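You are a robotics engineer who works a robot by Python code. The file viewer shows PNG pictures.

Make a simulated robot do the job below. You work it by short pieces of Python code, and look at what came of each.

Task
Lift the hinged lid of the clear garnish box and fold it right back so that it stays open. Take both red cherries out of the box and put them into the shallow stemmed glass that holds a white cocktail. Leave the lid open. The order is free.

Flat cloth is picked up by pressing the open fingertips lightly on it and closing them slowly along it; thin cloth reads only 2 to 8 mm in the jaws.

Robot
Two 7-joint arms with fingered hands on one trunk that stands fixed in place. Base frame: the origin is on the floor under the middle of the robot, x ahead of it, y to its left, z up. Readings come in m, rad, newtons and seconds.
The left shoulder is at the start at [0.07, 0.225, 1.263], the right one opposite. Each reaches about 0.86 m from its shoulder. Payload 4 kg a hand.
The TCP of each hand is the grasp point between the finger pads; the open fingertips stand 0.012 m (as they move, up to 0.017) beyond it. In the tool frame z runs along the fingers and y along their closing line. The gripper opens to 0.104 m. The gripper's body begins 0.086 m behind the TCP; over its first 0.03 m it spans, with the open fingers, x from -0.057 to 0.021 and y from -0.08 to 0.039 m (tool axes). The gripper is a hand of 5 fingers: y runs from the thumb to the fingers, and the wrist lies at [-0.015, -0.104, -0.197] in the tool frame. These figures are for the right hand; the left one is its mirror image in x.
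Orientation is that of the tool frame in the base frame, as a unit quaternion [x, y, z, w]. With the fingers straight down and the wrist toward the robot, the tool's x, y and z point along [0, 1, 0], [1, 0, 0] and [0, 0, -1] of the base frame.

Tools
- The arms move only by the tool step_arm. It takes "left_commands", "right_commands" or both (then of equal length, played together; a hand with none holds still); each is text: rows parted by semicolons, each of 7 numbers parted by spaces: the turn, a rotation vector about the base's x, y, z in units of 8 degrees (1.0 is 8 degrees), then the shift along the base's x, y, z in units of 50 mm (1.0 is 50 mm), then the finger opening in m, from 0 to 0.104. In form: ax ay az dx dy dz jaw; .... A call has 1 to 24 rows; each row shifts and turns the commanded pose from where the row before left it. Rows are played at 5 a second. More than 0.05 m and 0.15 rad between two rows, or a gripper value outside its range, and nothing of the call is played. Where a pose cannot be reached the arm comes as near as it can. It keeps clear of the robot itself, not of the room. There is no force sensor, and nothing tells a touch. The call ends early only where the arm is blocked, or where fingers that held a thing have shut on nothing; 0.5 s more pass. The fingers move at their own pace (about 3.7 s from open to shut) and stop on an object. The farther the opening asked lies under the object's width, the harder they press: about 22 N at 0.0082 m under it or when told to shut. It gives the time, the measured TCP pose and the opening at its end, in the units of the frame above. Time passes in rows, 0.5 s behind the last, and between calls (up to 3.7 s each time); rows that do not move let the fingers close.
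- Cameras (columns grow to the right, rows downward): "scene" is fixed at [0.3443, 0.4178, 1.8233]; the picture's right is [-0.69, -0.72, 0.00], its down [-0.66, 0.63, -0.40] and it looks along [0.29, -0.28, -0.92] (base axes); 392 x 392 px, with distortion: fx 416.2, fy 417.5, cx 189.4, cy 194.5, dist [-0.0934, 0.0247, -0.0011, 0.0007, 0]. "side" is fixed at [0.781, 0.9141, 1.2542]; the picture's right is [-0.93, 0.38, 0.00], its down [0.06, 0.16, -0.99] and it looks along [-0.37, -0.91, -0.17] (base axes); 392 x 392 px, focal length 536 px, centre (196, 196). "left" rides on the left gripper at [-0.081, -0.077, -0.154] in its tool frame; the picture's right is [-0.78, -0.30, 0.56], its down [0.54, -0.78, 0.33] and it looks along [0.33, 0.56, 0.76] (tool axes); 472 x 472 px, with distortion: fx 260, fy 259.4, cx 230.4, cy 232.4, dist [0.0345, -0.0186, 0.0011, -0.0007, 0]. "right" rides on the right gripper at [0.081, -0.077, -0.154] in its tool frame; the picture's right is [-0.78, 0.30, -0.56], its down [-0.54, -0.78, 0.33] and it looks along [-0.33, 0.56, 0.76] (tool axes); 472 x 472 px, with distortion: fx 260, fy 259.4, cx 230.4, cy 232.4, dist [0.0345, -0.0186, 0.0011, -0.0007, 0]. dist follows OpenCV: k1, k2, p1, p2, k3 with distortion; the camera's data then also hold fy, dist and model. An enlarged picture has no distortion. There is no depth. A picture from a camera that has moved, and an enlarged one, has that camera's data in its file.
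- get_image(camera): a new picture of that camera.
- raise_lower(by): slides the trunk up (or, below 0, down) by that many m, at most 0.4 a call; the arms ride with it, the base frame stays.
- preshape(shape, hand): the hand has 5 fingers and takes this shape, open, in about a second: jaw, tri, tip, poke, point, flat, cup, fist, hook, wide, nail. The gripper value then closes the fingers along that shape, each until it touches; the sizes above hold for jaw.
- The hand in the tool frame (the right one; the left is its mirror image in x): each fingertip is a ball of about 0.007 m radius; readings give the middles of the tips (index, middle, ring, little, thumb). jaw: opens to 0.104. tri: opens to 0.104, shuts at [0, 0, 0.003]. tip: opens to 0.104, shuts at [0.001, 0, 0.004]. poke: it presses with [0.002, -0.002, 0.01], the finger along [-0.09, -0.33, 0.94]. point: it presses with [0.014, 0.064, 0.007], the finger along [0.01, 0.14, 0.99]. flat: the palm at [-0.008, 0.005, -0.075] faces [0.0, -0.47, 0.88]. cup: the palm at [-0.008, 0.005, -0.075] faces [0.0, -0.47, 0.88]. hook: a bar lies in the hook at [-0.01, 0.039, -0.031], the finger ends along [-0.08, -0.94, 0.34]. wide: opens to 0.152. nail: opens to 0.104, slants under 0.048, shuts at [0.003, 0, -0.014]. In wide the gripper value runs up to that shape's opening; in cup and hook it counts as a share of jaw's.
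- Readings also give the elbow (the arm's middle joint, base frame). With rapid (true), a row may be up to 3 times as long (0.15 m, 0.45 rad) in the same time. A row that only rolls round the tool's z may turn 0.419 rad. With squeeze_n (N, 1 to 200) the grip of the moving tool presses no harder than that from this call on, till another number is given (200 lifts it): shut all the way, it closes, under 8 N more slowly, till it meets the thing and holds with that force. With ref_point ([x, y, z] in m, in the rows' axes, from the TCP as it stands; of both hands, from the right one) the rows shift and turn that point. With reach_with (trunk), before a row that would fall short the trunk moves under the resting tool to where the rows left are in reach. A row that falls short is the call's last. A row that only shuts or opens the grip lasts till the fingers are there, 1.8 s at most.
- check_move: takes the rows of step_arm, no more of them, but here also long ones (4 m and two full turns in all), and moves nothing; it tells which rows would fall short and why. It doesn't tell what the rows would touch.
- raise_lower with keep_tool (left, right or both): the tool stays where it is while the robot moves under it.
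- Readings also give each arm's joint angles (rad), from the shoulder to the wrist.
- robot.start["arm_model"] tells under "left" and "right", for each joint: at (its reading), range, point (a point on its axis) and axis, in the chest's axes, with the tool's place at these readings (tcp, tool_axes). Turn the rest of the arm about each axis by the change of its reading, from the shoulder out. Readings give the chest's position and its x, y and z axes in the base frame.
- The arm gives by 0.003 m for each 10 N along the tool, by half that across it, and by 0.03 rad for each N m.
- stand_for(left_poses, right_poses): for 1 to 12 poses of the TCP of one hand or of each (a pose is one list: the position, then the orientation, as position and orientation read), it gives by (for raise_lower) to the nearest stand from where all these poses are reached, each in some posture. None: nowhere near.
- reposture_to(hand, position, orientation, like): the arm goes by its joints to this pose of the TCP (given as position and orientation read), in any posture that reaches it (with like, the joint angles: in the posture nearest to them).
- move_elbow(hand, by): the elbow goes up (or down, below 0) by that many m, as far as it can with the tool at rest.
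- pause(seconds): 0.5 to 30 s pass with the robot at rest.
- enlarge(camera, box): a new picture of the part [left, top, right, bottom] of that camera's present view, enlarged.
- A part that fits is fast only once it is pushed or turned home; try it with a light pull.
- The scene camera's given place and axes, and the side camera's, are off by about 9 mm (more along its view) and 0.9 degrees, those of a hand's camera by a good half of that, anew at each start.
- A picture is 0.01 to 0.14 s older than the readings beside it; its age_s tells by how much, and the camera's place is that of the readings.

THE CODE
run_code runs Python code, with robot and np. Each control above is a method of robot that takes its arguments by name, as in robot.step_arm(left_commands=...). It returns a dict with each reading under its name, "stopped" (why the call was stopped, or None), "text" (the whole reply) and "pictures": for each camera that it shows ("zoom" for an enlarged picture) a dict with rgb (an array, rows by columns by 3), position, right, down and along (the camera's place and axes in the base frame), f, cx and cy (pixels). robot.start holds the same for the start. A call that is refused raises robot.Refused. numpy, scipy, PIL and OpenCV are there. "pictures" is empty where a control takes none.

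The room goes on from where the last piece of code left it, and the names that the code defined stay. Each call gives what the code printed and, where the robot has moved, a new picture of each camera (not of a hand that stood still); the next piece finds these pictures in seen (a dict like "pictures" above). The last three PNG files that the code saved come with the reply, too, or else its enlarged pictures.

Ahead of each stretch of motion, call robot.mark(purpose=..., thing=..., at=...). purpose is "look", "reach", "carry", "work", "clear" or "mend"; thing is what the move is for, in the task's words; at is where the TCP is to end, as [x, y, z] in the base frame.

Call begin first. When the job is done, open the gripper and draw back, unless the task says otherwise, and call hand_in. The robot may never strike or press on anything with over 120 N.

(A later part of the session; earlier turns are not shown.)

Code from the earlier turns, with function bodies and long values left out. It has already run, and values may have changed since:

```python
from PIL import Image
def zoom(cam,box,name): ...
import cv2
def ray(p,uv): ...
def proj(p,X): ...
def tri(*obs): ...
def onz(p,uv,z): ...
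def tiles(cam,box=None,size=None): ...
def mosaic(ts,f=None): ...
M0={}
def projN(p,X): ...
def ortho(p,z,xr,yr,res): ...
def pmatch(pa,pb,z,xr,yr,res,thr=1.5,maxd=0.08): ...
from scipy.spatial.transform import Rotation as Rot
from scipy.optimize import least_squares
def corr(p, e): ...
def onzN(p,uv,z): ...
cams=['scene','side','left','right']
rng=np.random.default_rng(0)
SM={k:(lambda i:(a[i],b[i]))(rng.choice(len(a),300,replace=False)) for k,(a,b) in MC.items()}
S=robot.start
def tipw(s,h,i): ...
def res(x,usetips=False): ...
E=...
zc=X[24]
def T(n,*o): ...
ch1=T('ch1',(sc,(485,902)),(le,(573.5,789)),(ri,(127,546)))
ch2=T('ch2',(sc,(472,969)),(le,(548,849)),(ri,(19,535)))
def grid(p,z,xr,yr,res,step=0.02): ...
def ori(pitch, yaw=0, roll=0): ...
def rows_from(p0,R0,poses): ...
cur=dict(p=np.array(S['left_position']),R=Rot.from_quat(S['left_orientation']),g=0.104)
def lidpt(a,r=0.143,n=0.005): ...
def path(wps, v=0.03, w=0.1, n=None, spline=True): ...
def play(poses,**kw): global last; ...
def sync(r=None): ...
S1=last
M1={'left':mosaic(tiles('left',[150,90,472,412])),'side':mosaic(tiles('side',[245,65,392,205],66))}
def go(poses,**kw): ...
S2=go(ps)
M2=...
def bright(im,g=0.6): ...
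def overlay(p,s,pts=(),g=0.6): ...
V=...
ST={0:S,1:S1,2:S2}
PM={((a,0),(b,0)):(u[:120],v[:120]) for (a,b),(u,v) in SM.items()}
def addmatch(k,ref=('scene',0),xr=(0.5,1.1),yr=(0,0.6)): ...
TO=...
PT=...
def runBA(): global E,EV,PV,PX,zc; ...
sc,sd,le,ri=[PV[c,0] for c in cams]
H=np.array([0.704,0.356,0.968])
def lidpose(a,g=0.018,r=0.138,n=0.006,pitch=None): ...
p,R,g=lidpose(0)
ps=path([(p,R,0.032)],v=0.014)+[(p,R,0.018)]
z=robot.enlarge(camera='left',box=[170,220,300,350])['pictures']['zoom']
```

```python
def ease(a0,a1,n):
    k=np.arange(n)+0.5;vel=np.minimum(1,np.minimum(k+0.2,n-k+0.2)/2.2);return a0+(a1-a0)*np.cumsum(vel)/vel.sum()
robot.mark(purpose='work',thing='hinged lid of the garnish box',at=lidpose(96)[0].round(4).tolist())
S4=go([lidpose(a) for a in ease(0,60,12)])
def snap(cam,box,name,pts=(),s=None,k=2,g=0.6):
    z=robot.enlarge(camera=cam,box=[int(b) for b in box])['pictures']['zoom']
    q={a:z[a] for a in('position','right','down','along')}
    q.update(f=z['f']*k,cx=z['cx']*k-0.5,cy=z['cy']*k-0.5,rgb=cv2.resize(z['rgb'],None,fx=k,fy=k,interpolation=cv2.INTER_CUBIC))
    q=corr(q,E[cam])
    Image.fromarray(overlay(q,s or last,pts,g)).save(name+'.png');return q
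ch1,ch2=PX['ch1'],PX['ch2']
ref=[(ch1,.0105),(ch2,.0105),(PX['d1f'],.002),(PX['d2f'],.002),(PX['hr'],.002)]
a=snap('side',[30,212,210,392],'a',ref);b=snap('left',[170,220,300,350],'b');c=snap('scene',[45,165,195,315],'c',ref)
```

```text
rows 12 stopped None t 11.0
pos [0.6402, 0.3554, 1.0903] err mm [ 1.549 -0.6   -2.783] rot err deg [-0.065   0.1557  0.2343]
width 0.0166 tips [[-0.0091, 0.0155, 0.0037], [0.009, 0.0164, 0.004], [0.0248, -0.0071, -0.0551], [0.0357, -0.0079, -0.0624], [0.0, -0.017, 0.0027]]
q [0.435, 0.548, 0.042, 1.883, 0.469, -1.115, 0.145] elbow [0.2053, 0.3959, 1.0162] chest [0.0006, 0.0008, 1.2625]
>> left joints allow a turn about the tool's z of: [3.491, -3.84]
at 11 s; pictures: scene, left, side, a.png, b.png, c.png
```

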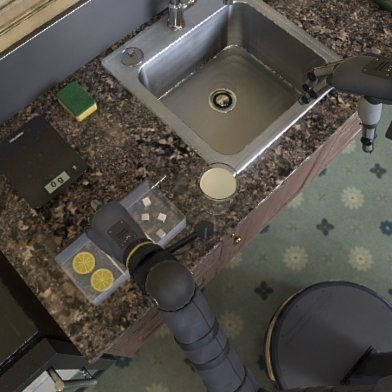

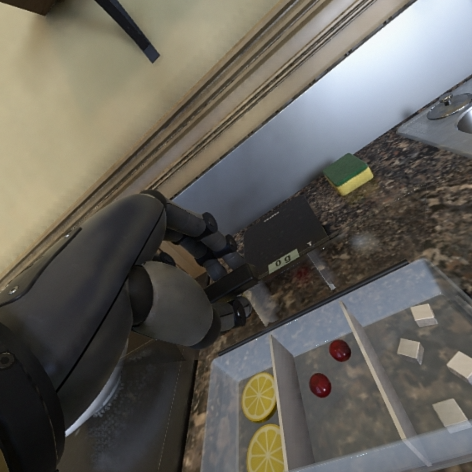

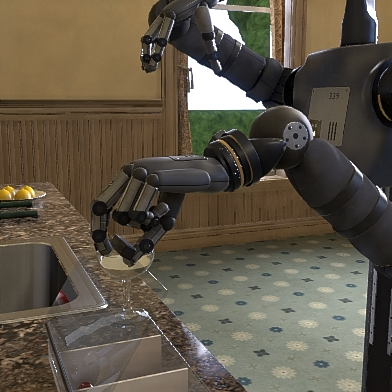

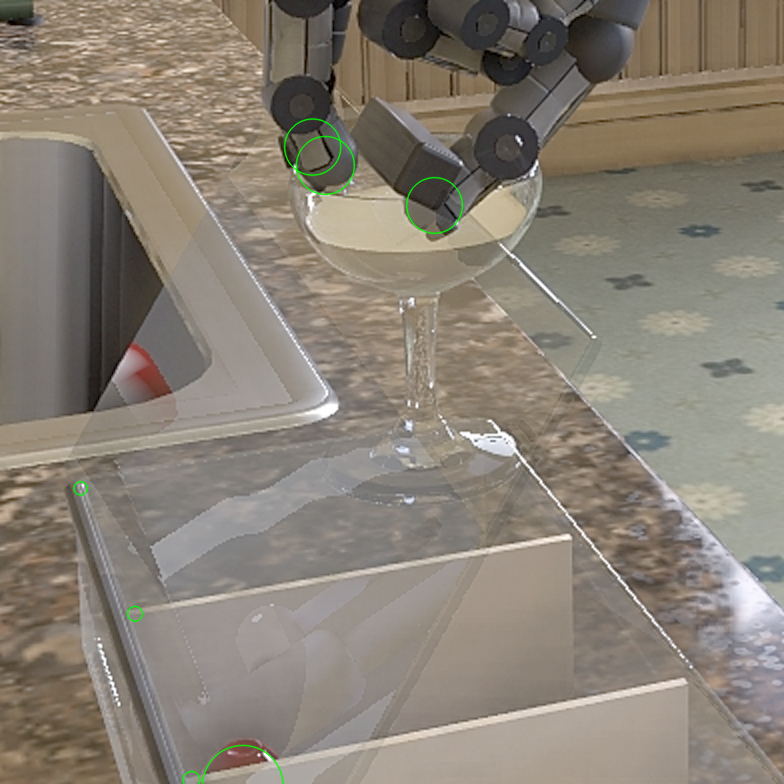

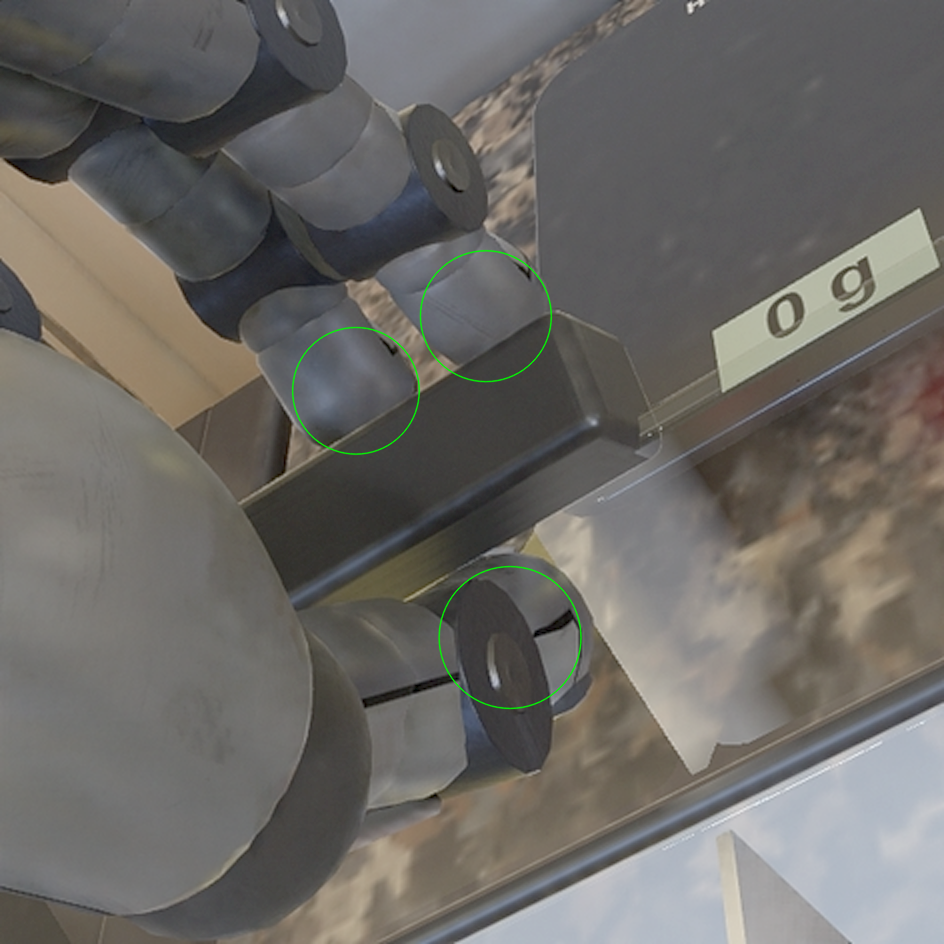

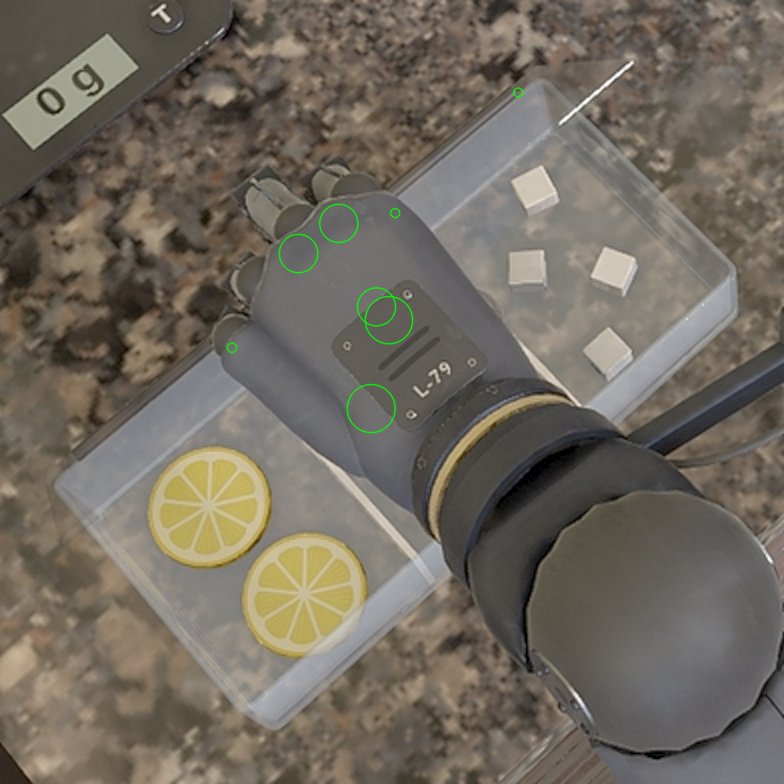

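```python
M4={'left':mosaic(tiles('left',[200,200,472,472])),'side':mosaic(tiles('side',[80,140,260,270],66))}
S5=go([lidpose(a,g=np.interp(a,[60,85,98],[0.018,0.018,0.022]),r=0.139,pitch=np.interp(a,[60,98],[59,81])) for a in ease(60,98,9)])
a=snap('side',[0,190,110,300],'a',ref);b=snap('left',[170,220,300,350],'b');c=snap('side',[0,182,210,392],'c',ref)
```

```text
rows 9 stopped None t 13.2
pos [0.7309, 0.3548, 1.1066] err mm [ 2.0826 -1.2    -1.1753] rot err deg [0.     0.2399 0.    ]
width 0.021 tips [[-0.0082, 0.018, 0.0037], [0.01, 0.0178, 0.0037], [0.0248, -0.0071, -0.0551], [0.0357, -0.0079, -0.0624], [0.0012, -0.0186, 0.0021]]
q [1.016, 0.461, -0.213, 1.225, 0.497, -1.384, 0.028] elbow [0.3341, 0.366, 1.1241] chest [0.0006, 0.0008, 1.2625]
>> left joints allow a turn about the tool's z of: [1.047, -1.745]
at 13 s; pictures: scene, left, side, a.png, b.png, c.png
```

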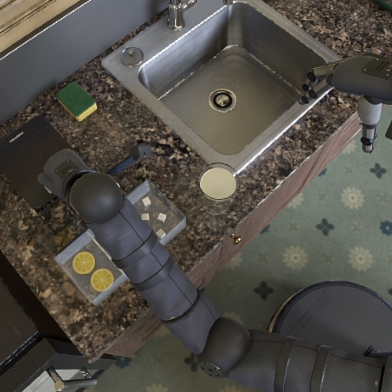

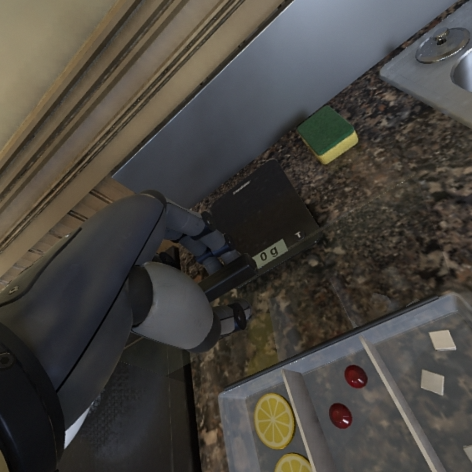

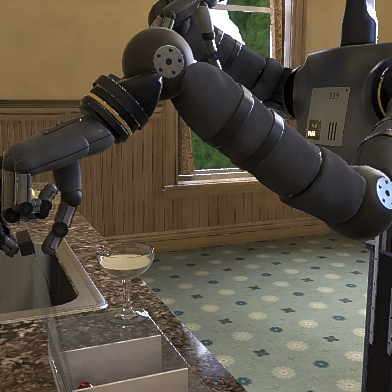

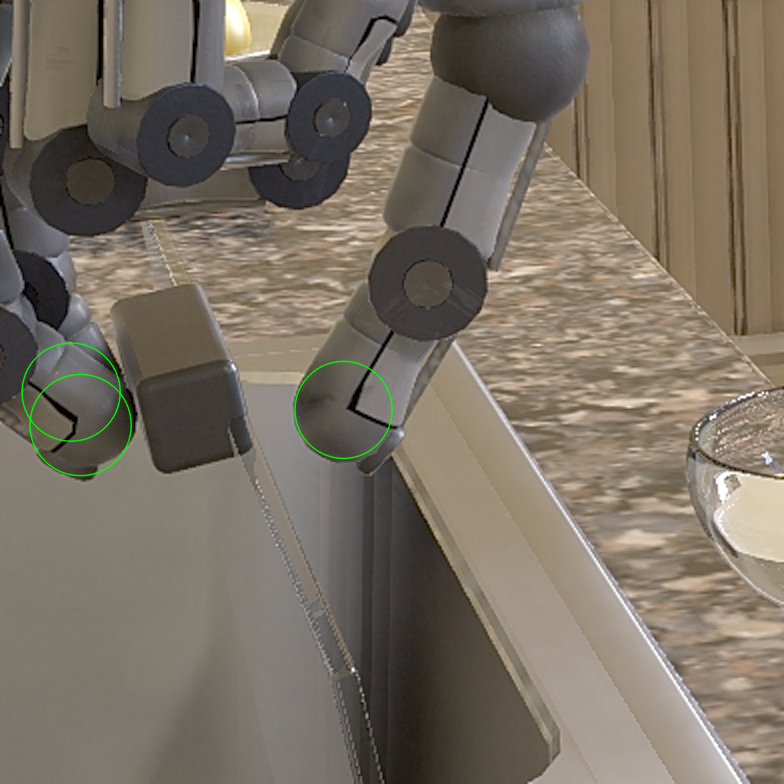

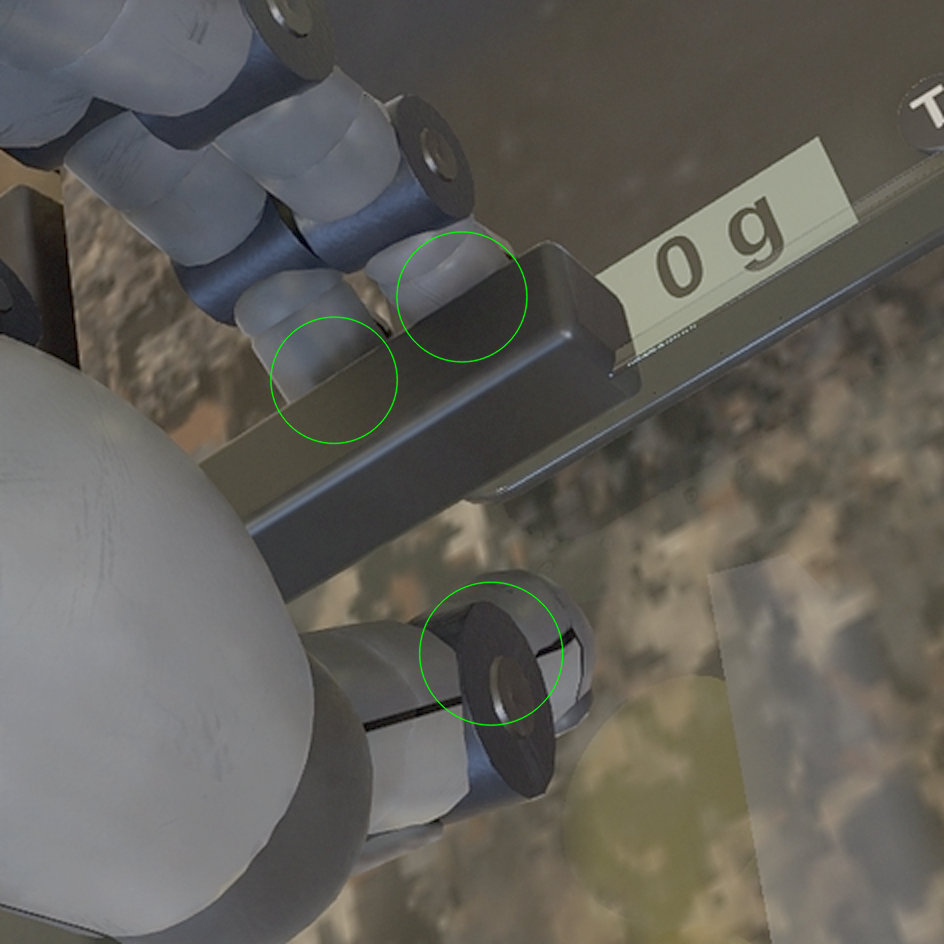

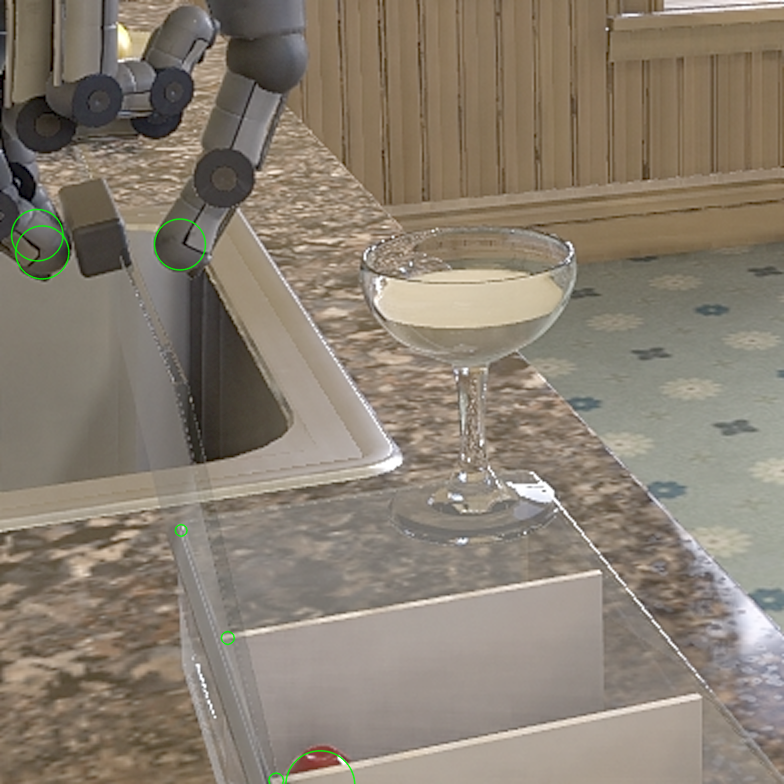

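```python
M5={'left':mosaic(tiles('left',[200,200,472,472])),'side':mosaic(tiles('side',[0,100,130,270],66))}
th0=cur['p']+cur['R'].apply([0,-0.018,0.003])
def backpose(a,pitch):
    R=ori(pitch);f=lidpt(a,0.143,0.019);y=R.apply([0,1,0])
    D=(f[0]-th0[0])/y[0]
    return (f-R.apply([0,D/2,0.0035]),R,D-0.014)
ps=[backpose(a,np.interp(a,[99.5,118],[81,84])) for a in np.linspace(99.5,118,9)[1:]]
for p in ps: print(p[0],p[2])
robot.mark(purpose='work',thing='hinged lid of the garnish box',at=ps[-1][0].round(4).tolist())
S6=go(ps)
b=snap('left',[150,190,330,370],'b');c=snap('side',[0,182,210,392],'c',ref)
```

```text
[0.7312 0.356  1.1045] 0.026824508893158433
[0.7339 0.356  1.1022] 0.03229380327564244
[0.7366 0.356  1.0997] 0.037667030439785316
[0.7393 0.356  1.0971] 0.04293633492169541
[0.7419 0.356  1.0942] 0.04809402062313765
[0.7444 0.356  1.0913] 0.053132560807031035
[0.7469 0.356  1.0881] 0.05804460786929573
[0.7493 0.356  1.0848] 0.0628230028753909
rows 8 stopped None t 15.2
pos [0.7496, 0.3549, 1.0832] err mm [ 0.2565 -1.1    -1.6073] rot err deg [ 0.2428 -0.0809  0.0127]
width 0.0624 tips [[-0.0075, 0.0383, 0.0041], [0.0091, 0.0383, 0.0043], [0.0248, -0.0071, -0.0551], [0.0357, -0.0079, -0.0624], [0.0007, -0.0398, 0.0032]]
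q [1.07, 0.422, -0.243, 1.054, 0.482, -1.323, -0.014] elbow [0.3445, 0.3566, 1.1338] chest [0.0008, 0.0007, 1.2625]
>> left joints allow a turn about the tool's z of: [0.698, -1.396]
at 15 s; pictures: scene, left, side, b.png, c.png
```

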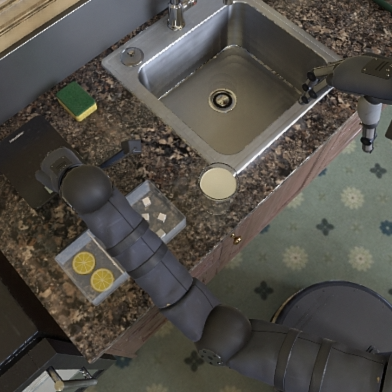

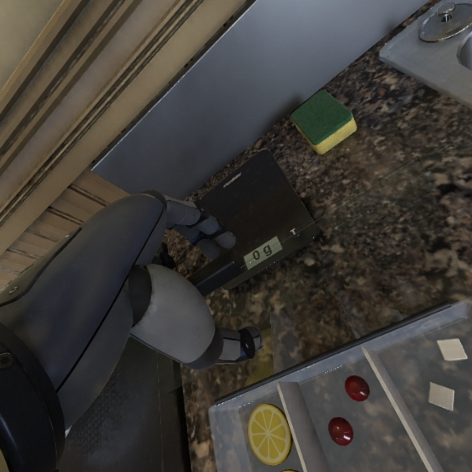

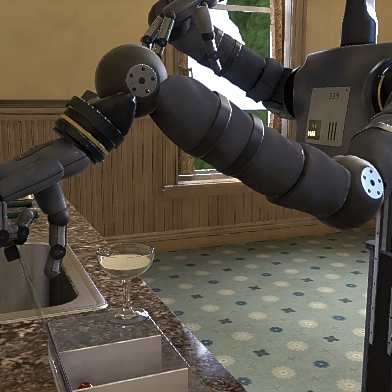

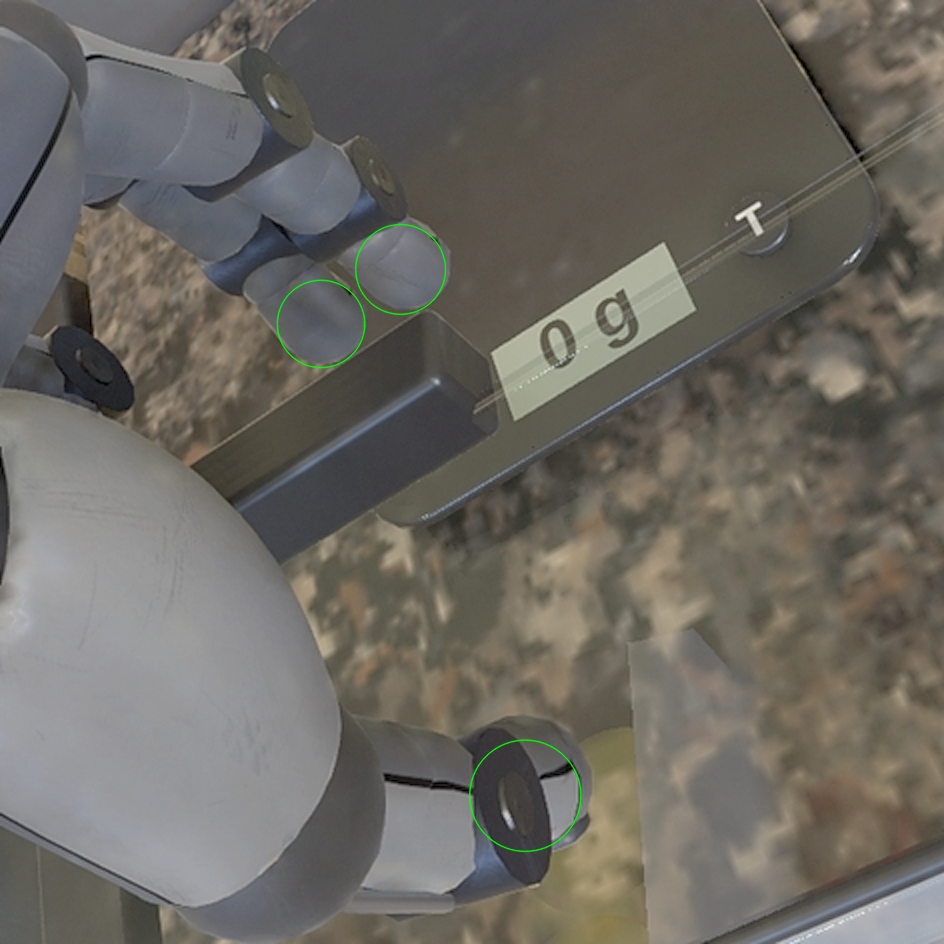

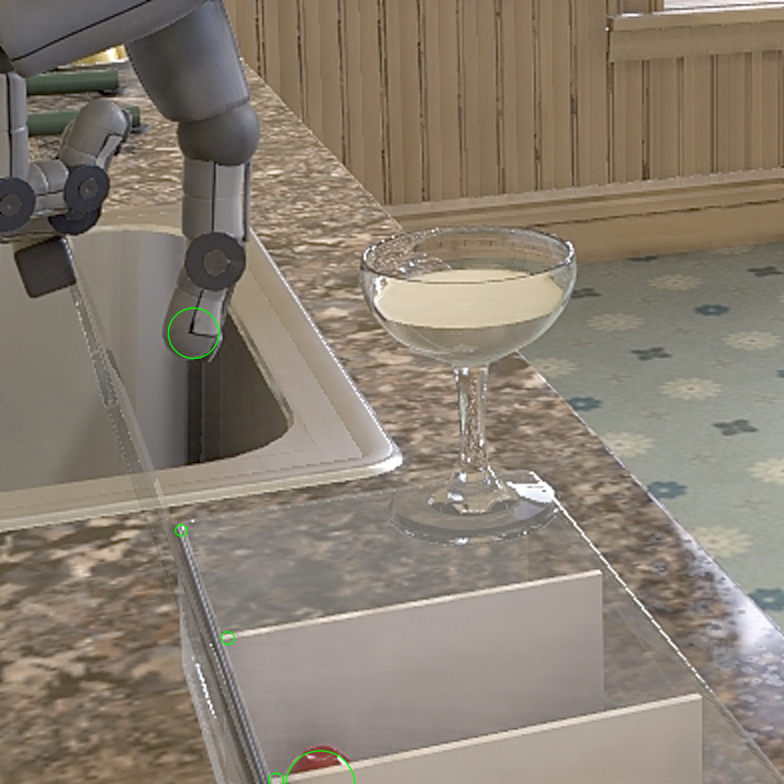

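```python
M6={'left':mosaic(tiles('left',[200,200,472,472]))}
a=snap('side',[0,205,66,271],'a',g=0.45)
def ony(p,uv,y):
    o,d=ray(p,uv);return o+d*(y-o[1])/d[1]
for uv,y in [((105,400),0.49),((70,255),0.381)]:
    q=ony(c,uv,y);print(q,np.degrees(np.arctan2(q[2]-H[2],H[0]-q[0])),np.hypot(q[2]-H[2],H[0]-q[0]))
q=ony(b,(475,407),0.331);print(q,np.degrees(np.arctan2(q[2]-H[2],H[0]-q[0])),np.hypot(q[2]-H[2],H[0]-q[0]))
Image.fromarray(overlay(corr(M5['side'],E['side']),S5)).save('m5.png')
Image.fromarray(overlay(corr(M4['side'],E['side']),S4)).save('m4.png')
def intool(p,s,uv,x):
    R=Rot.from_quat(s['left_orientation']);o,d=ray(p,uv)
    o=R.inv().apply(o-np.array(s['left_position']));d=R.inv().apply(d)
    return (o+d*(x-o[0])/d[0])*1000
for n,uv,x in [('mid tip',(303,373),.009),('mid DIP',(340,295),.018),('mid PIP',(442,184),.020),('mid MCP',(648,140),.012),('ring PIP',(539,334),.037),('ring DIP',(585,432),.033),('ring MCP',(705,195),.03),('lit PIP',(632,380),.05),('lit DIP',(648,440),.046),('lit MCP',(772,262),.048),('th tip',(358,555),0),('th DIP',(477,551),.008),('th PIP',(615,497),-.002)]:
    print(n,intool(PV['side',2],S2,uv,x))
```

```text
[0.744  0.49   1.1066] 106.10152988480553 0.14427977283643142
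[0.743  0.381  1.1085] 105.50436008051773 0.14580291807855675
[0.7432 0.331  1.1066] 105.79960262979462 0.14401076730963183
mid tip [ 9.     23.8481  3.9256]
mid DIP [18.     40.2016 -6.0082]
mid PIP [ 20.      52.3613 -32.2683]
mid MCP [ 12.      35.6339 -79.2884]
ring PIP [ 37.      23.3948 -35.3108]
ring DIP [ 33.      -3.0513 -39.1971]
ring MCP [ 30.      28.9487 -79.8199]
lit PIP [ 50.      12.965  -45.5074]
lit DIP [ 46.      -2.9194 -46.2631]
lit MCP [ 48.      19.6693 -81.2292]
th tip [  0.     -23.9852   3.9041]
th DIP [  8.     -31.4515 -17.7532]
th PIP [ -2.     -43.0784 -53.2109]
at 15 s; pictures: a.png, m5.png, m4.png
```

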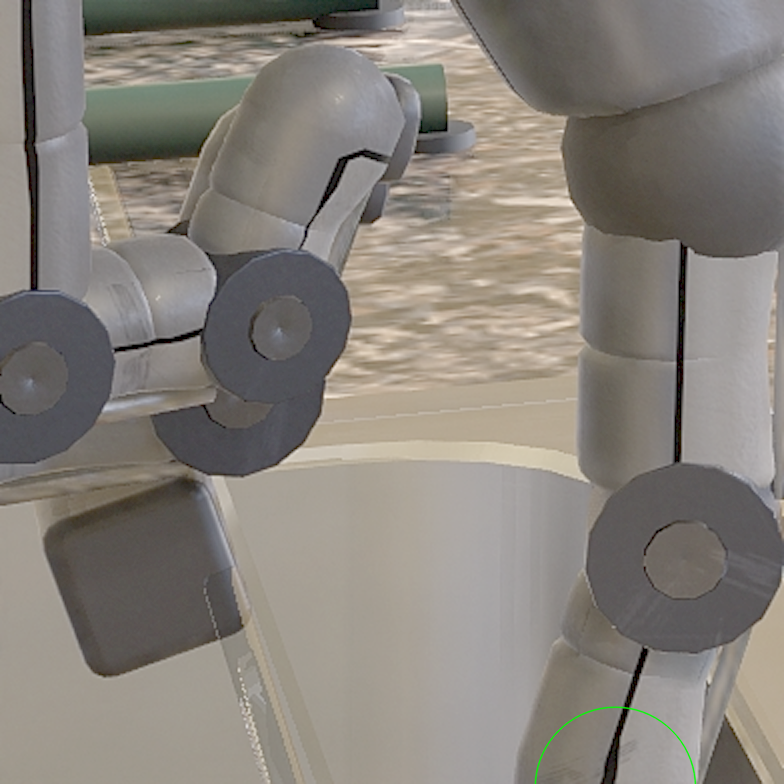

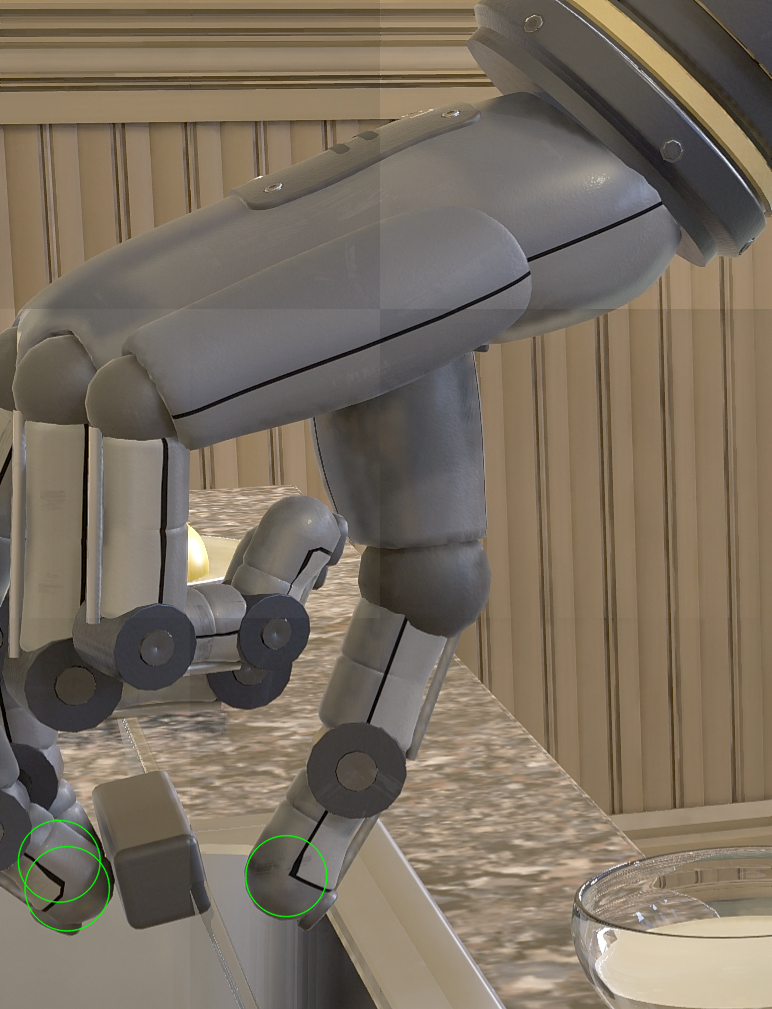

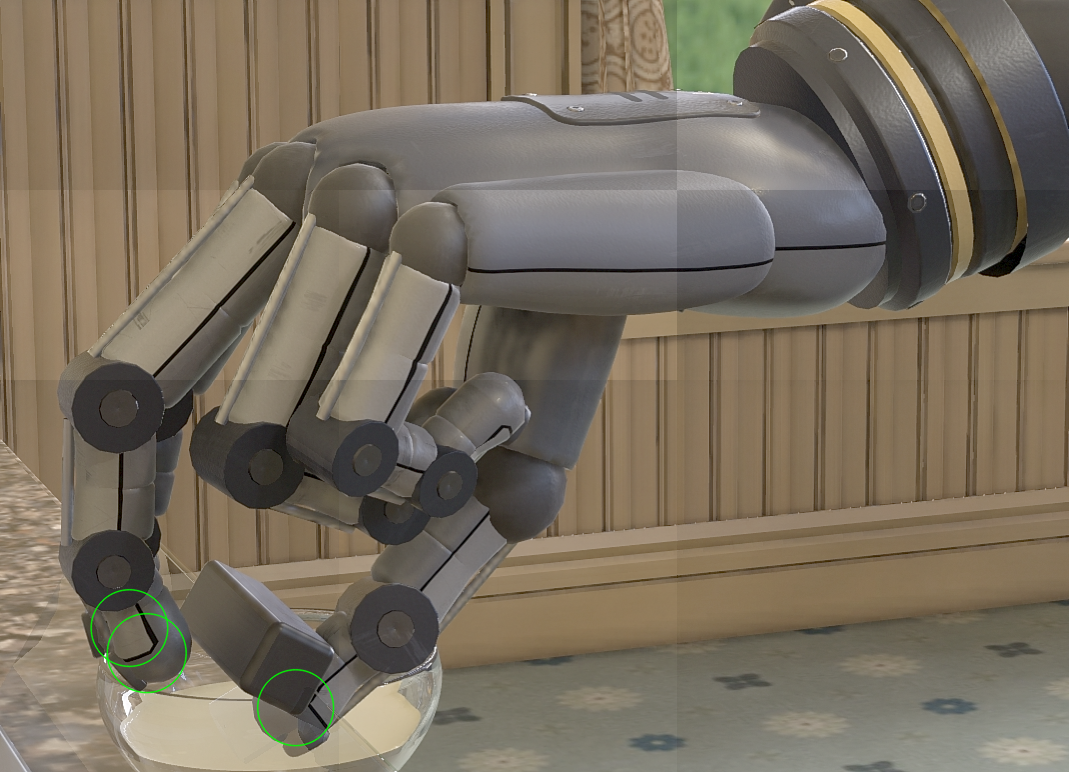

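```python
def totool(s,X): return Rot.from_quat(s['left_orientation']).inv().apply(X-np.array(s['left_position']))*1000
sc2=corr(M2['scene'],E['scene']);l2=PV['left',2];s2=PV['side',2]
for n,o in [('idx PIP cap-',((l2,(229,261)),(sc2,(295,207)))),('idx DIP cap-',((l2,(309,339)),(sc2,(246,173)))),
 ('mid PIP cap+',((s2,(442,184)),(sc2,(191,259)))),('mid DIP cap+',((s2,(340,295)),(sc2,(158,218)))),('ring PIP cap+',((s2,(539,334)),(sc2,(169,347)))),('lit PIP cap+',((s2,(632,380)),(sc2,(162,408)))),
 ('idx MCP',((s2,(600,130)),(sc2,(362,317)))),('mid MCP',((s2,(648,140)),(sc2,(310,362)))),('ring MCP',((s2,(705,195)),(sc2,(264,417)))),('lit MCP',((s2,(772,262)),(sc2,(236,470))))]:
    x,r=tri(*o);print(n,totool(S2,x),r*1000)
s4=corr(M4['side'],E['side']);s5=corr(M5['side'],E['side']);s1=PV['side',1];l1=PV['left',1]
print('g .017');
for n,uv,x in [('mid DIP',(113,570),.017),('mid PIP',(118,407),.019),('ring PIP',(263,467),.037),('th DIP',(396,629),.008),('th PIP',(520,490),-.002)]: print(n,intool(s4,S4,uv,x))
print('g .071')
for n,uv,x in [('mid DIP',(157,446),.017),('mid PIP',(207,296),.019),('ring PIP',(396,406),.037),('th DIP',(522,632),.008),('th PIP',(570,485),-.002)]: print(n,intool(s1,S1,uv,x))
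for nm,p,s,us in [('.036',l2,S2,[(229,261),(309,339),(372,700)]),('.071',l1,S1,[(207,463),(282,520),(398,1027)])]:
    print(nm,[intool(p,s,u,x) for u,x in zip(us,(-.0205,-.017,-.009))])
Image.fromarray(overlay(corr(M4['left'],E['left']),S4,ref)).save('m4.png')
Image.fromarray(overlay(corr(M6['left'],E['left']),S6,ref)).save('m6.png')
```

```text
idx PIP cap- [-20.4389  37.4918 -35.6597] [1.3189 1.3189]
idx DIP cap- [-17.6515  32.8717  -9.9851] [1.1946 1.1946]
mid PIP cap+ [ 15.9289  51.0024 -32.6813] [1.0561 1.0561]
mid DIP cap+ [14.0267 39.3822 -5.6176] [1.7673 1.7673]
ring PIP cap+ [ 38.0322  24.2645 -34.6619] [0.3221 0.3221]
lit PIP cap+ [ 52.3228  14.7401 -44.286 ] [0.3748 0.3748]
idx MCP [-12.3114  30.2241 -78.8279] [0.9456 0.9456]
mid MCP [  9.4575  34.5981 -79.8662] [0.4999 0.4999]
ring MCP [ 30.7813  29.3266 -79.5867] [0.1056 0.1056]
lit MCP [ 47.7497  19.4994 -81.3589] [0.0186 0.0186]
g .017
mid DIP [17.     31.6252 -7.5715]
mid PIP [ 19.      45.4068 -33.2501]
ring PIP [ 37.      23.4757 -36.4756]
th DIP [  8.     -23.933  -19.1186]
th PIP [ -2.     -36.733  -51.8162]
g .071
mid DIP [ 17.      52.3178 -10.1154]
mid PIP [ 19.      58.5534 -38.3488]
ring PIP [ 37.      22.553  -36.0211]
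th DIP [  8.     -46.722  -19.7759]
th PIP [ -2.     -47.9832 -52.9999]
.036 [array([-20.5   ,  34.9037, -38.4142]), array([-17.    ,  31.8098, -11.2823]), array([ -9.    , -34.9026, -17.6957])]
.071 [array([-20.5   ,  40.4751, -42.6126]), array([-17.    ,  44.0367, -14.7   ]), array([ -9.    , -48.024 , -19.8075])]
at 15 s; pictures: m4.png, m6.png
```

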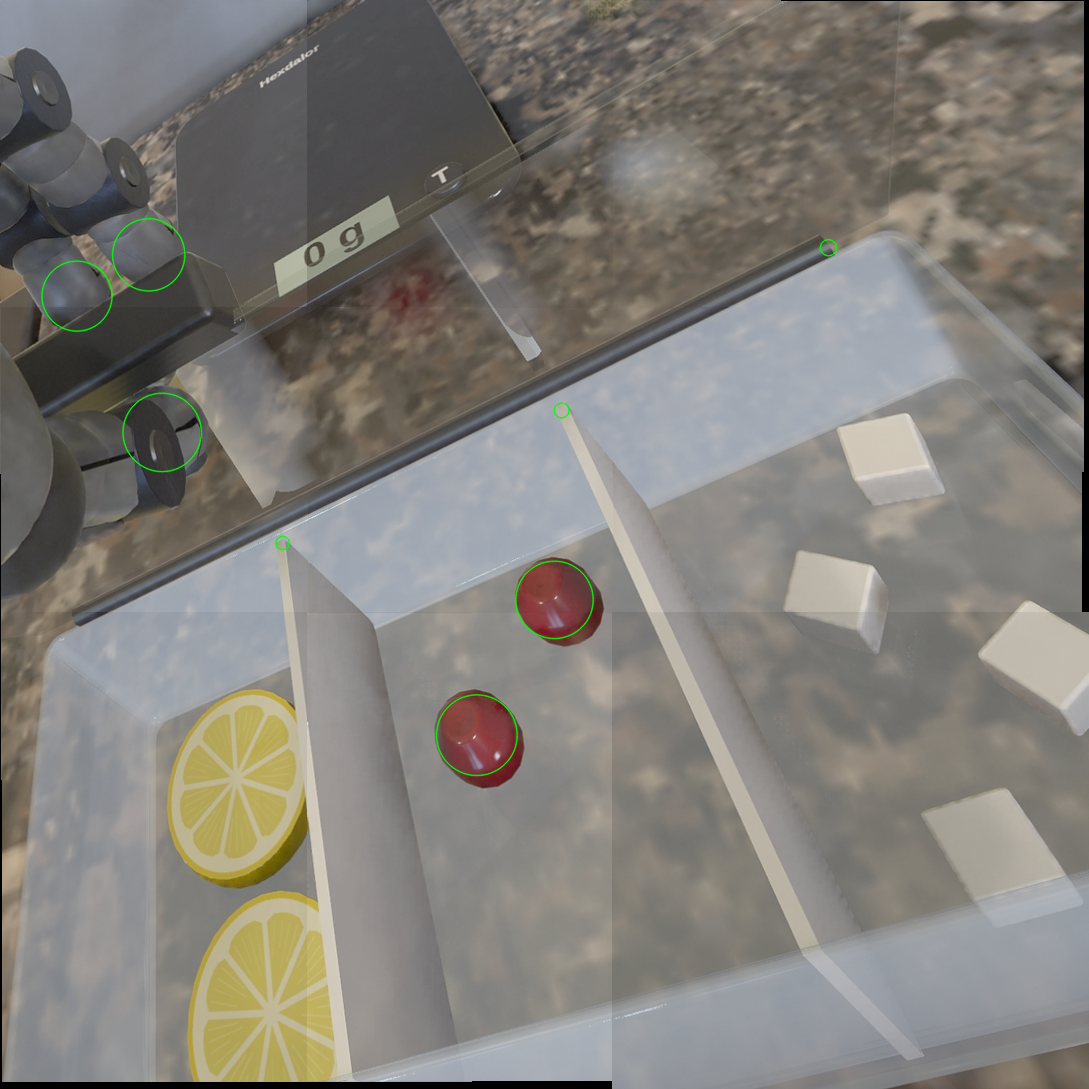

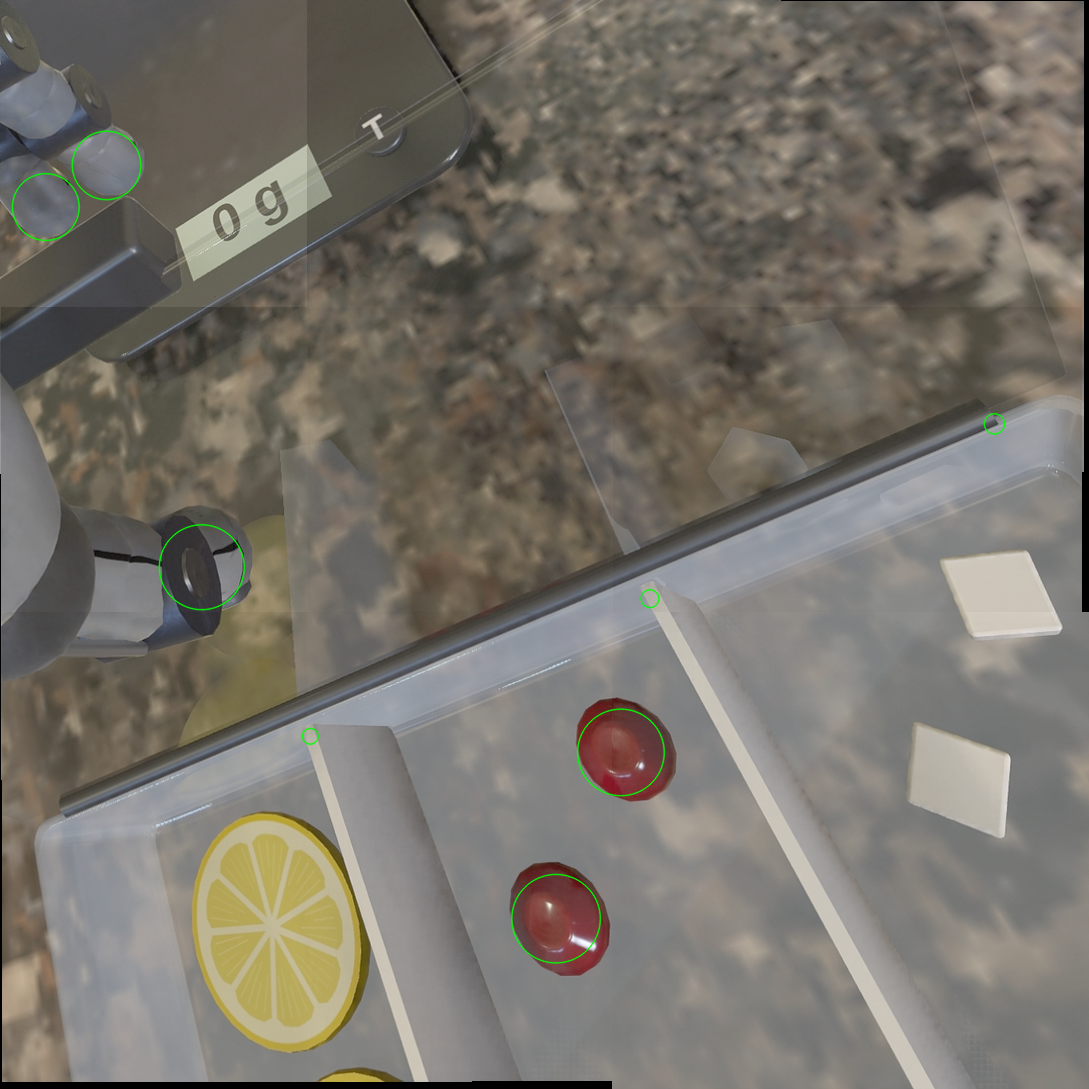

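```python
V['left',4]=M4['left'];V['left',6]=M6['left'];V['left',5]=M5['left'];ST.update({4:S4,5:S5,6:S6})
V['side',4]=M4['side'];V['side',5]=M5['side']
for k in (4,5,6): addmatch(('left',k),xr=(0.72,1.1))
PT['ch1'].update({('left',4):(559,601),('left',6):(626,749)});PT['ch2'].update({('left',4):(479,738),('left',6):(559,918)})
PT['d1f'].update({('left',4):(562,405),('left',6):(646,583)});PT['d2f'].update({('left',4):(282,541),('left',6):(311,726)})
PT['hr'].update({('left',4):(826,241),('left',6):(987,410)});PT['T'].update({('left',4):(442,175),('left',6):(376,129)})
TO+=[(('side',5),'left',4,(288,874),.001),(('side',5),'left',1,(72,888),.001),(('side',4),'left',1,(150,646),.001),(('left',6),'left',0,(109,165),.001),(('left',6),'left',1,(45,206),.001),(('left',6),'left',4,(207,560),.001)]
runBA()
ch1,ch2=PX['ch1'],PX['ch2']
l4,l6=PV['left',4],PV['left',6]
T('floor at d2 far',(l4,(376,628)),(l6,(393,730)))
T('floor at d1 far',(l4,(650,508)),(l6,(699,604)))
for p,uv in [(l6,(880,1000)),(l6,(415,1050)),(l4,(812,948)),(l4,(345,1050))]: print(onz(p,uv,PX['d1f'][2]))
# radius from the outline
for p,cc in [(l4,ch1),(l4,ch2),(l6,ch1),(l6,ch2)]:
    uv=projN(p,cc);im=p['rgb'].astype(int);m=((im[...,0]-im[...,1])>18).astype(np.uint8)
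    mm=np.zeros_like(m);cv2.circle(mm,tuple(uv.astype(int)),75,1,-1);ct=max(cv2.findContours(m*mm,0,1)[0],key=len)[:,0]
    d=[np.linalg.norm(np.cross(cc-p['position'],ray(p,u)[1]))*1000 for u in ct];print('r',np.percentile(d,[5,50,95]))
```

```text
735 685 mean shift mm [-31.0308  13.2801]
836 800 mean shift mm [-28.1036   8.3427]
795 763 mean shift mm [-28.3392   8.1658]
zc 0.9107887444797235 rms 0.4220578387236198
scene [-0.8058 -0.6481 -0.2498] [-2.807   5.0745 -2.0005]
side [-0.4379  0.0558 -0.0586] [ 2.2506  0.2792 11.0366]
left [ 0.0803  0.3112 -0.0215] [-1.4352 -3.9364 -5.6898]
right [-0.0511  0.327   0.4566] [0.6437 2.7486 1.8325]
('left', 0) [-0.0179  0.0179  0.005 ] [ 0.3016 -0.5565 -0.2212]
('left', 1) [-0.0165  0.0529 -0.0102] [-0.1206  0.2415 -0.2552]
('left', 2) [ 0.062   0.0055 -0.057 ] [ 0.0631 -0.2374  0.0001]
('left', 4) [0.0197 0.0164 0.0431] [ 0.2203 -0.3285  0.7889]
('left', 6) [ 0.0031 -0.0587 -0.0005] [-0.0699  0.231  -0.8173]
('left', 5) [-0.0351 -0.0078  0.0138] [-0.5244  0.5216  0.5398]
tips [[0.1, 0.1], [-0.9, -3.2], [2.4, -0.2], [-0.9, 0.1], [0.9, -2.3], [1.3, -0.0], [1.1, -0.6], [0.9, -0.2], [0.5, -0.2], [-0.7, -0.0], [-0.2, 1.2], [-0.3, 0.2], [-1.4, -0.8], [-0.3, -0.2], [0.7, -0.2], [0.9, -0.9], [-0.6, 1.5], [0.1, 0.2], [-0.4, -0.0], [-0.2, 1.0], [-0.2, -0.4], [0.5, -0.3], [-0.4, 0.5]]
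ch1 [0.6778 0.3405 0.924 ] [np.float64(0.3), np.float64(0.1), np.float64(0.3), np.float64(0.3), np.float64(0.1), np.float64(0.2), np.float64(0.2)]
ch2 [0.6518 0.3721 0.9238] [np.float64(0.1), np.float64(0.2), np.float64(1.8), np.float64(0.3), np.float64(0.6), np.float64(0.2), np.float64(0.4)]
d1f [0.7015 0.3113 0.9608] [np.float64(1.6), np.float64(1.0), np.float64(0.2), np.float64(0.4), np.float64(1.1), np.float64(1.0)]
d2f [0.7009 0.4005 0.9621] [np.float64(1.3), np.float64(1.5), np.float64(0.6), np.float64(0.1), np.float64(0.8), np.float64(0.6)]
hr [0.7051 0.2361 0.9678] [np.float64(1.4), np.float64(1.0), np.float64(1.1), np.float64(0.4), np.float64(1.1), np.float64(1.4)]
T [0.864  0.3216 0.932 ] [np.float64(0.2), np.float64(0.3), np.float64(0.7), np.float64(0.4), np.float64(0.1), np.float64(0.6)]
floor at d2 far [0.7009 0.4003 0.9123] [0.1115 0.1115]
floor at d1 far [0.7017 0.3099 0.9114] [0.0075 0.0075]
[0.6286 0.3108 0.9608]
[0.6387 0.4013 0.9608]
[0.5791 0.3113 0.9608]
[0.5829 0.4017 0.9608]
r [ 9.8931 10.6408 10.9687]
r [10.2016 10.6372 10.964 ]
r [ 9.7897 10.6552 11.0111]
r [ 9.9097 10.5061 11.0177]
at 15 s; pictures: none, as the robot has not moved
```

```python
def hand_model(g):
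    g=g*1000;I=lambda a:np.interp(g,[17,36,71],a)
    J=dict(it=(-9,g/2+6.8,4),idp=(-9.5,I([25,32.5,44.5]),I([-11.5,-11,-14])),ip=(-11,I([32,37,42]),I([-37,-37,-41])),im=(-12,30,-79),
      mt=(9,g/2+6.8,3.8),md=(9,I([32,40,52]),I([-7,-6,-10])),mp=(9,I([45.5,52,58.5]),I([-33,-32.5,-38])),mm=(9.5,35,-80),
      rp=(28,23.5,-35.5),rd=(26,-3,-39),rm=(30,29,-80),lp=(43,14,-45),ld=(39,-3,-46),lm=(48,19.5,-81),
      tt=(0,-g/2-7.2,3),td=(0,I([-24,-32.5,-47]),-18.5),tp=(-2,I([-37,-43,-48]),-53),tm=(-3,-45,-100))
    J={k:np.array(v,float) for k,v in J.items()}
    out=[]
    def cap(n,a,b,r,k=5):
        for t in np.linspace(0,1,k): out.append((n,*(a+(b-a)*t),r))
    for a,b,r in [('it','idp',6.8),('idp','ip',7.3),('ip','im',8.5),('mt','md',6.8),('md','mp',7.3),('mp','mm',8.5),('rp','rd',7),('rp','rm',8.3),('lp','ld',6.3),('lp','lm',7.5),('tt','td',7.6),('td','tp',8.2),('tp','tm',12)]: cap(a+'-'+b,J[a],J[b],r)
    ex=np.array([1.,0,0])
    for a,r in [('idp',7.3),('ip',8.3),('md',7.3),('mp',8.3),('rp',8),('rd',7),('lp',7),('ld',6.3),('td',8.3)]: cap(a,J[a]-3.5*ex,J[a]+3.5*ex,r,2)
    for x in (-8,15,40): cap('palm',np.array([x,22,-88.]),np.array([x*0.5+8,-60,-125.]),16)
    cap('wrist',np.array([15,-70,-150.]),np.array([15,-104,-197.]),42,3)
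    cap('cam',np.array([-90,-90,-170.]),np.array([-85,-82,-160.]),26,2);cap('camarm',np.array([-85,-85,-165.]),np.array([-20,-85,-165.]),10)
    return [o[0] for o in out],np.array([o[1:4] for o in out])/1000,np.array([o[4] for o in out])/1000
def sdbox(P,lo,hi):
    q=np.maximum(np.array(lo)-P,P-np.array(hi));return np.linalg.norm(np.maximum(q,0),axis=1)+np.minimum(q.max(1),0)
LA=np.radians(105.7);GL=np.array([0.572,0.1295,1.024])
def env(P,others=()):
    d={'far':sdbox(P,[.7005,.22,.91],[.705,.49,.969]),'near':sdbox(P,[.573,.22,.91],[.577,.49,.966]),'d1':sdbox(P,[.575,.3095,.91],[.702,.3125,.9625]),'d2':sdbox(P,[.575,.3993,.91],[.702,.4025,.9625])}
    Q=P-H;L=np.c_[Q@[-np.cos(LA),0,np.sin(LA)],Q[:,1],Q@[np.sin(LA),0,np.cos(LA)]]
    d['lid']=np.minimum(sdbox(L,[0,-.136,-.002],[.145,.136,.002]),sdbox(L,[.137,-.026,-.002],[.15,.026,.013]))
    rr=np.hypot(*(P-GL)[:,:2].T)-0.048;zz=P[:,2]-GL[2]
    d['glass']=np.where(zz>0,np.hypot(rr,zz),np.abs(rr))
    for i,o in enumerate(others): d['ch%d'%i]=np.linalg.norm(P-o,axis=1)-0.011
    return d
_hm={}
def clear(p,R,g,others=(),full=False):
    k=round(g,4)
    if k not in _hm:_hm[k]=hand_model(g)
    n,P,r=_hm[k];W=p+R.apply(P);d=env(W,others)
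    o={k:(round((v-r).min()*1000,1),n[(v-r).argmin()]) for k,v in d.items()}
    fl=((W[:,2]-r).min()-0.9138)*1000
    if full: return {k:(float(a),b) for k,(a,b) in o.items() if a<25},round(fl,1)
    k=min(o,key=lambda k:o[k][0]);return o[k][0],k,o[k][1],fl
def grasp(cc,R,dy=0,dz=0.0005): return cc+np.array([0,0,dz])-R.apply([0,0.001+dy,0.0035])
sh=np.array([0.07,0.225,1.263])
for nm,cc,oth in [('ch2 first',ch2,[ch1]),('ch1 first',ch1,[ch2]),('ch1 second',ch1,[]),('ch2 second',ch2,[])]:
    print(nm)
    for yaw in range(-90,151,15):
        best=[]
        for pitch in range(75,106,5):
            for roll in range(-25,26,5):
                R=ori(pitch,yaw,roll);p=grasp(cc,R,dz=0.0015)
                c_=clear(p,R,0.028,oth)
                if c_[3]>-0.5: best.append((c_[0],pitch,roll,c_[1:3],round(c_[3],1),round(np.linalg.norm(p+R.apply([.015,-.104,-.197])-sh),3)))
        b=max(best)
        if b[0]>-4: print('  yaw',yaw,*b)
```

```text
ch2 first
  yaw -45 -1.2 85 20 ('d2', 'td') 2.5 0.523
  yaw -30 1.3 80 10 ('ch0', 'it-idp') 0.5 0.522
  yaw -15 0.7 80 15 ('far', 'mp') 0.6 0.493
  yaw 0 -0.9 80 15 ('far', 'mp-mm') 0.6 0.486
  yaw 15 0.0 80 10 ('far', 'mp') 0.5 0.489
  yaw 30 -2.1 80 25 ('far', 'mp') 0.8 0.522
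ch1 first
ch1 second
ch2 second
  yaw -60 -3.8 95 15 ('d2', 'td') 0.2 0.559
  yaw -45 2.0 90 25 ('d2', 'td') 0.4 0.511
  yaw -30 5.5 80 25 ('d2', 'td') 0.8 0.491
  yaw -15 2.6 80 25 ('far', 'mp') 0.8 0.48
  yaw 0 -0.9 80 15 ('far', 'mp-mm') 0.6 0.486
  yaw 15 0.0 80 10 ('far', 'mp') 0.5 0.489
  yaw 30 -2.1 80 25 ('far', 'mp') 0.8 0.522
at 15 s; pictures: none, as the robot has not moved
```

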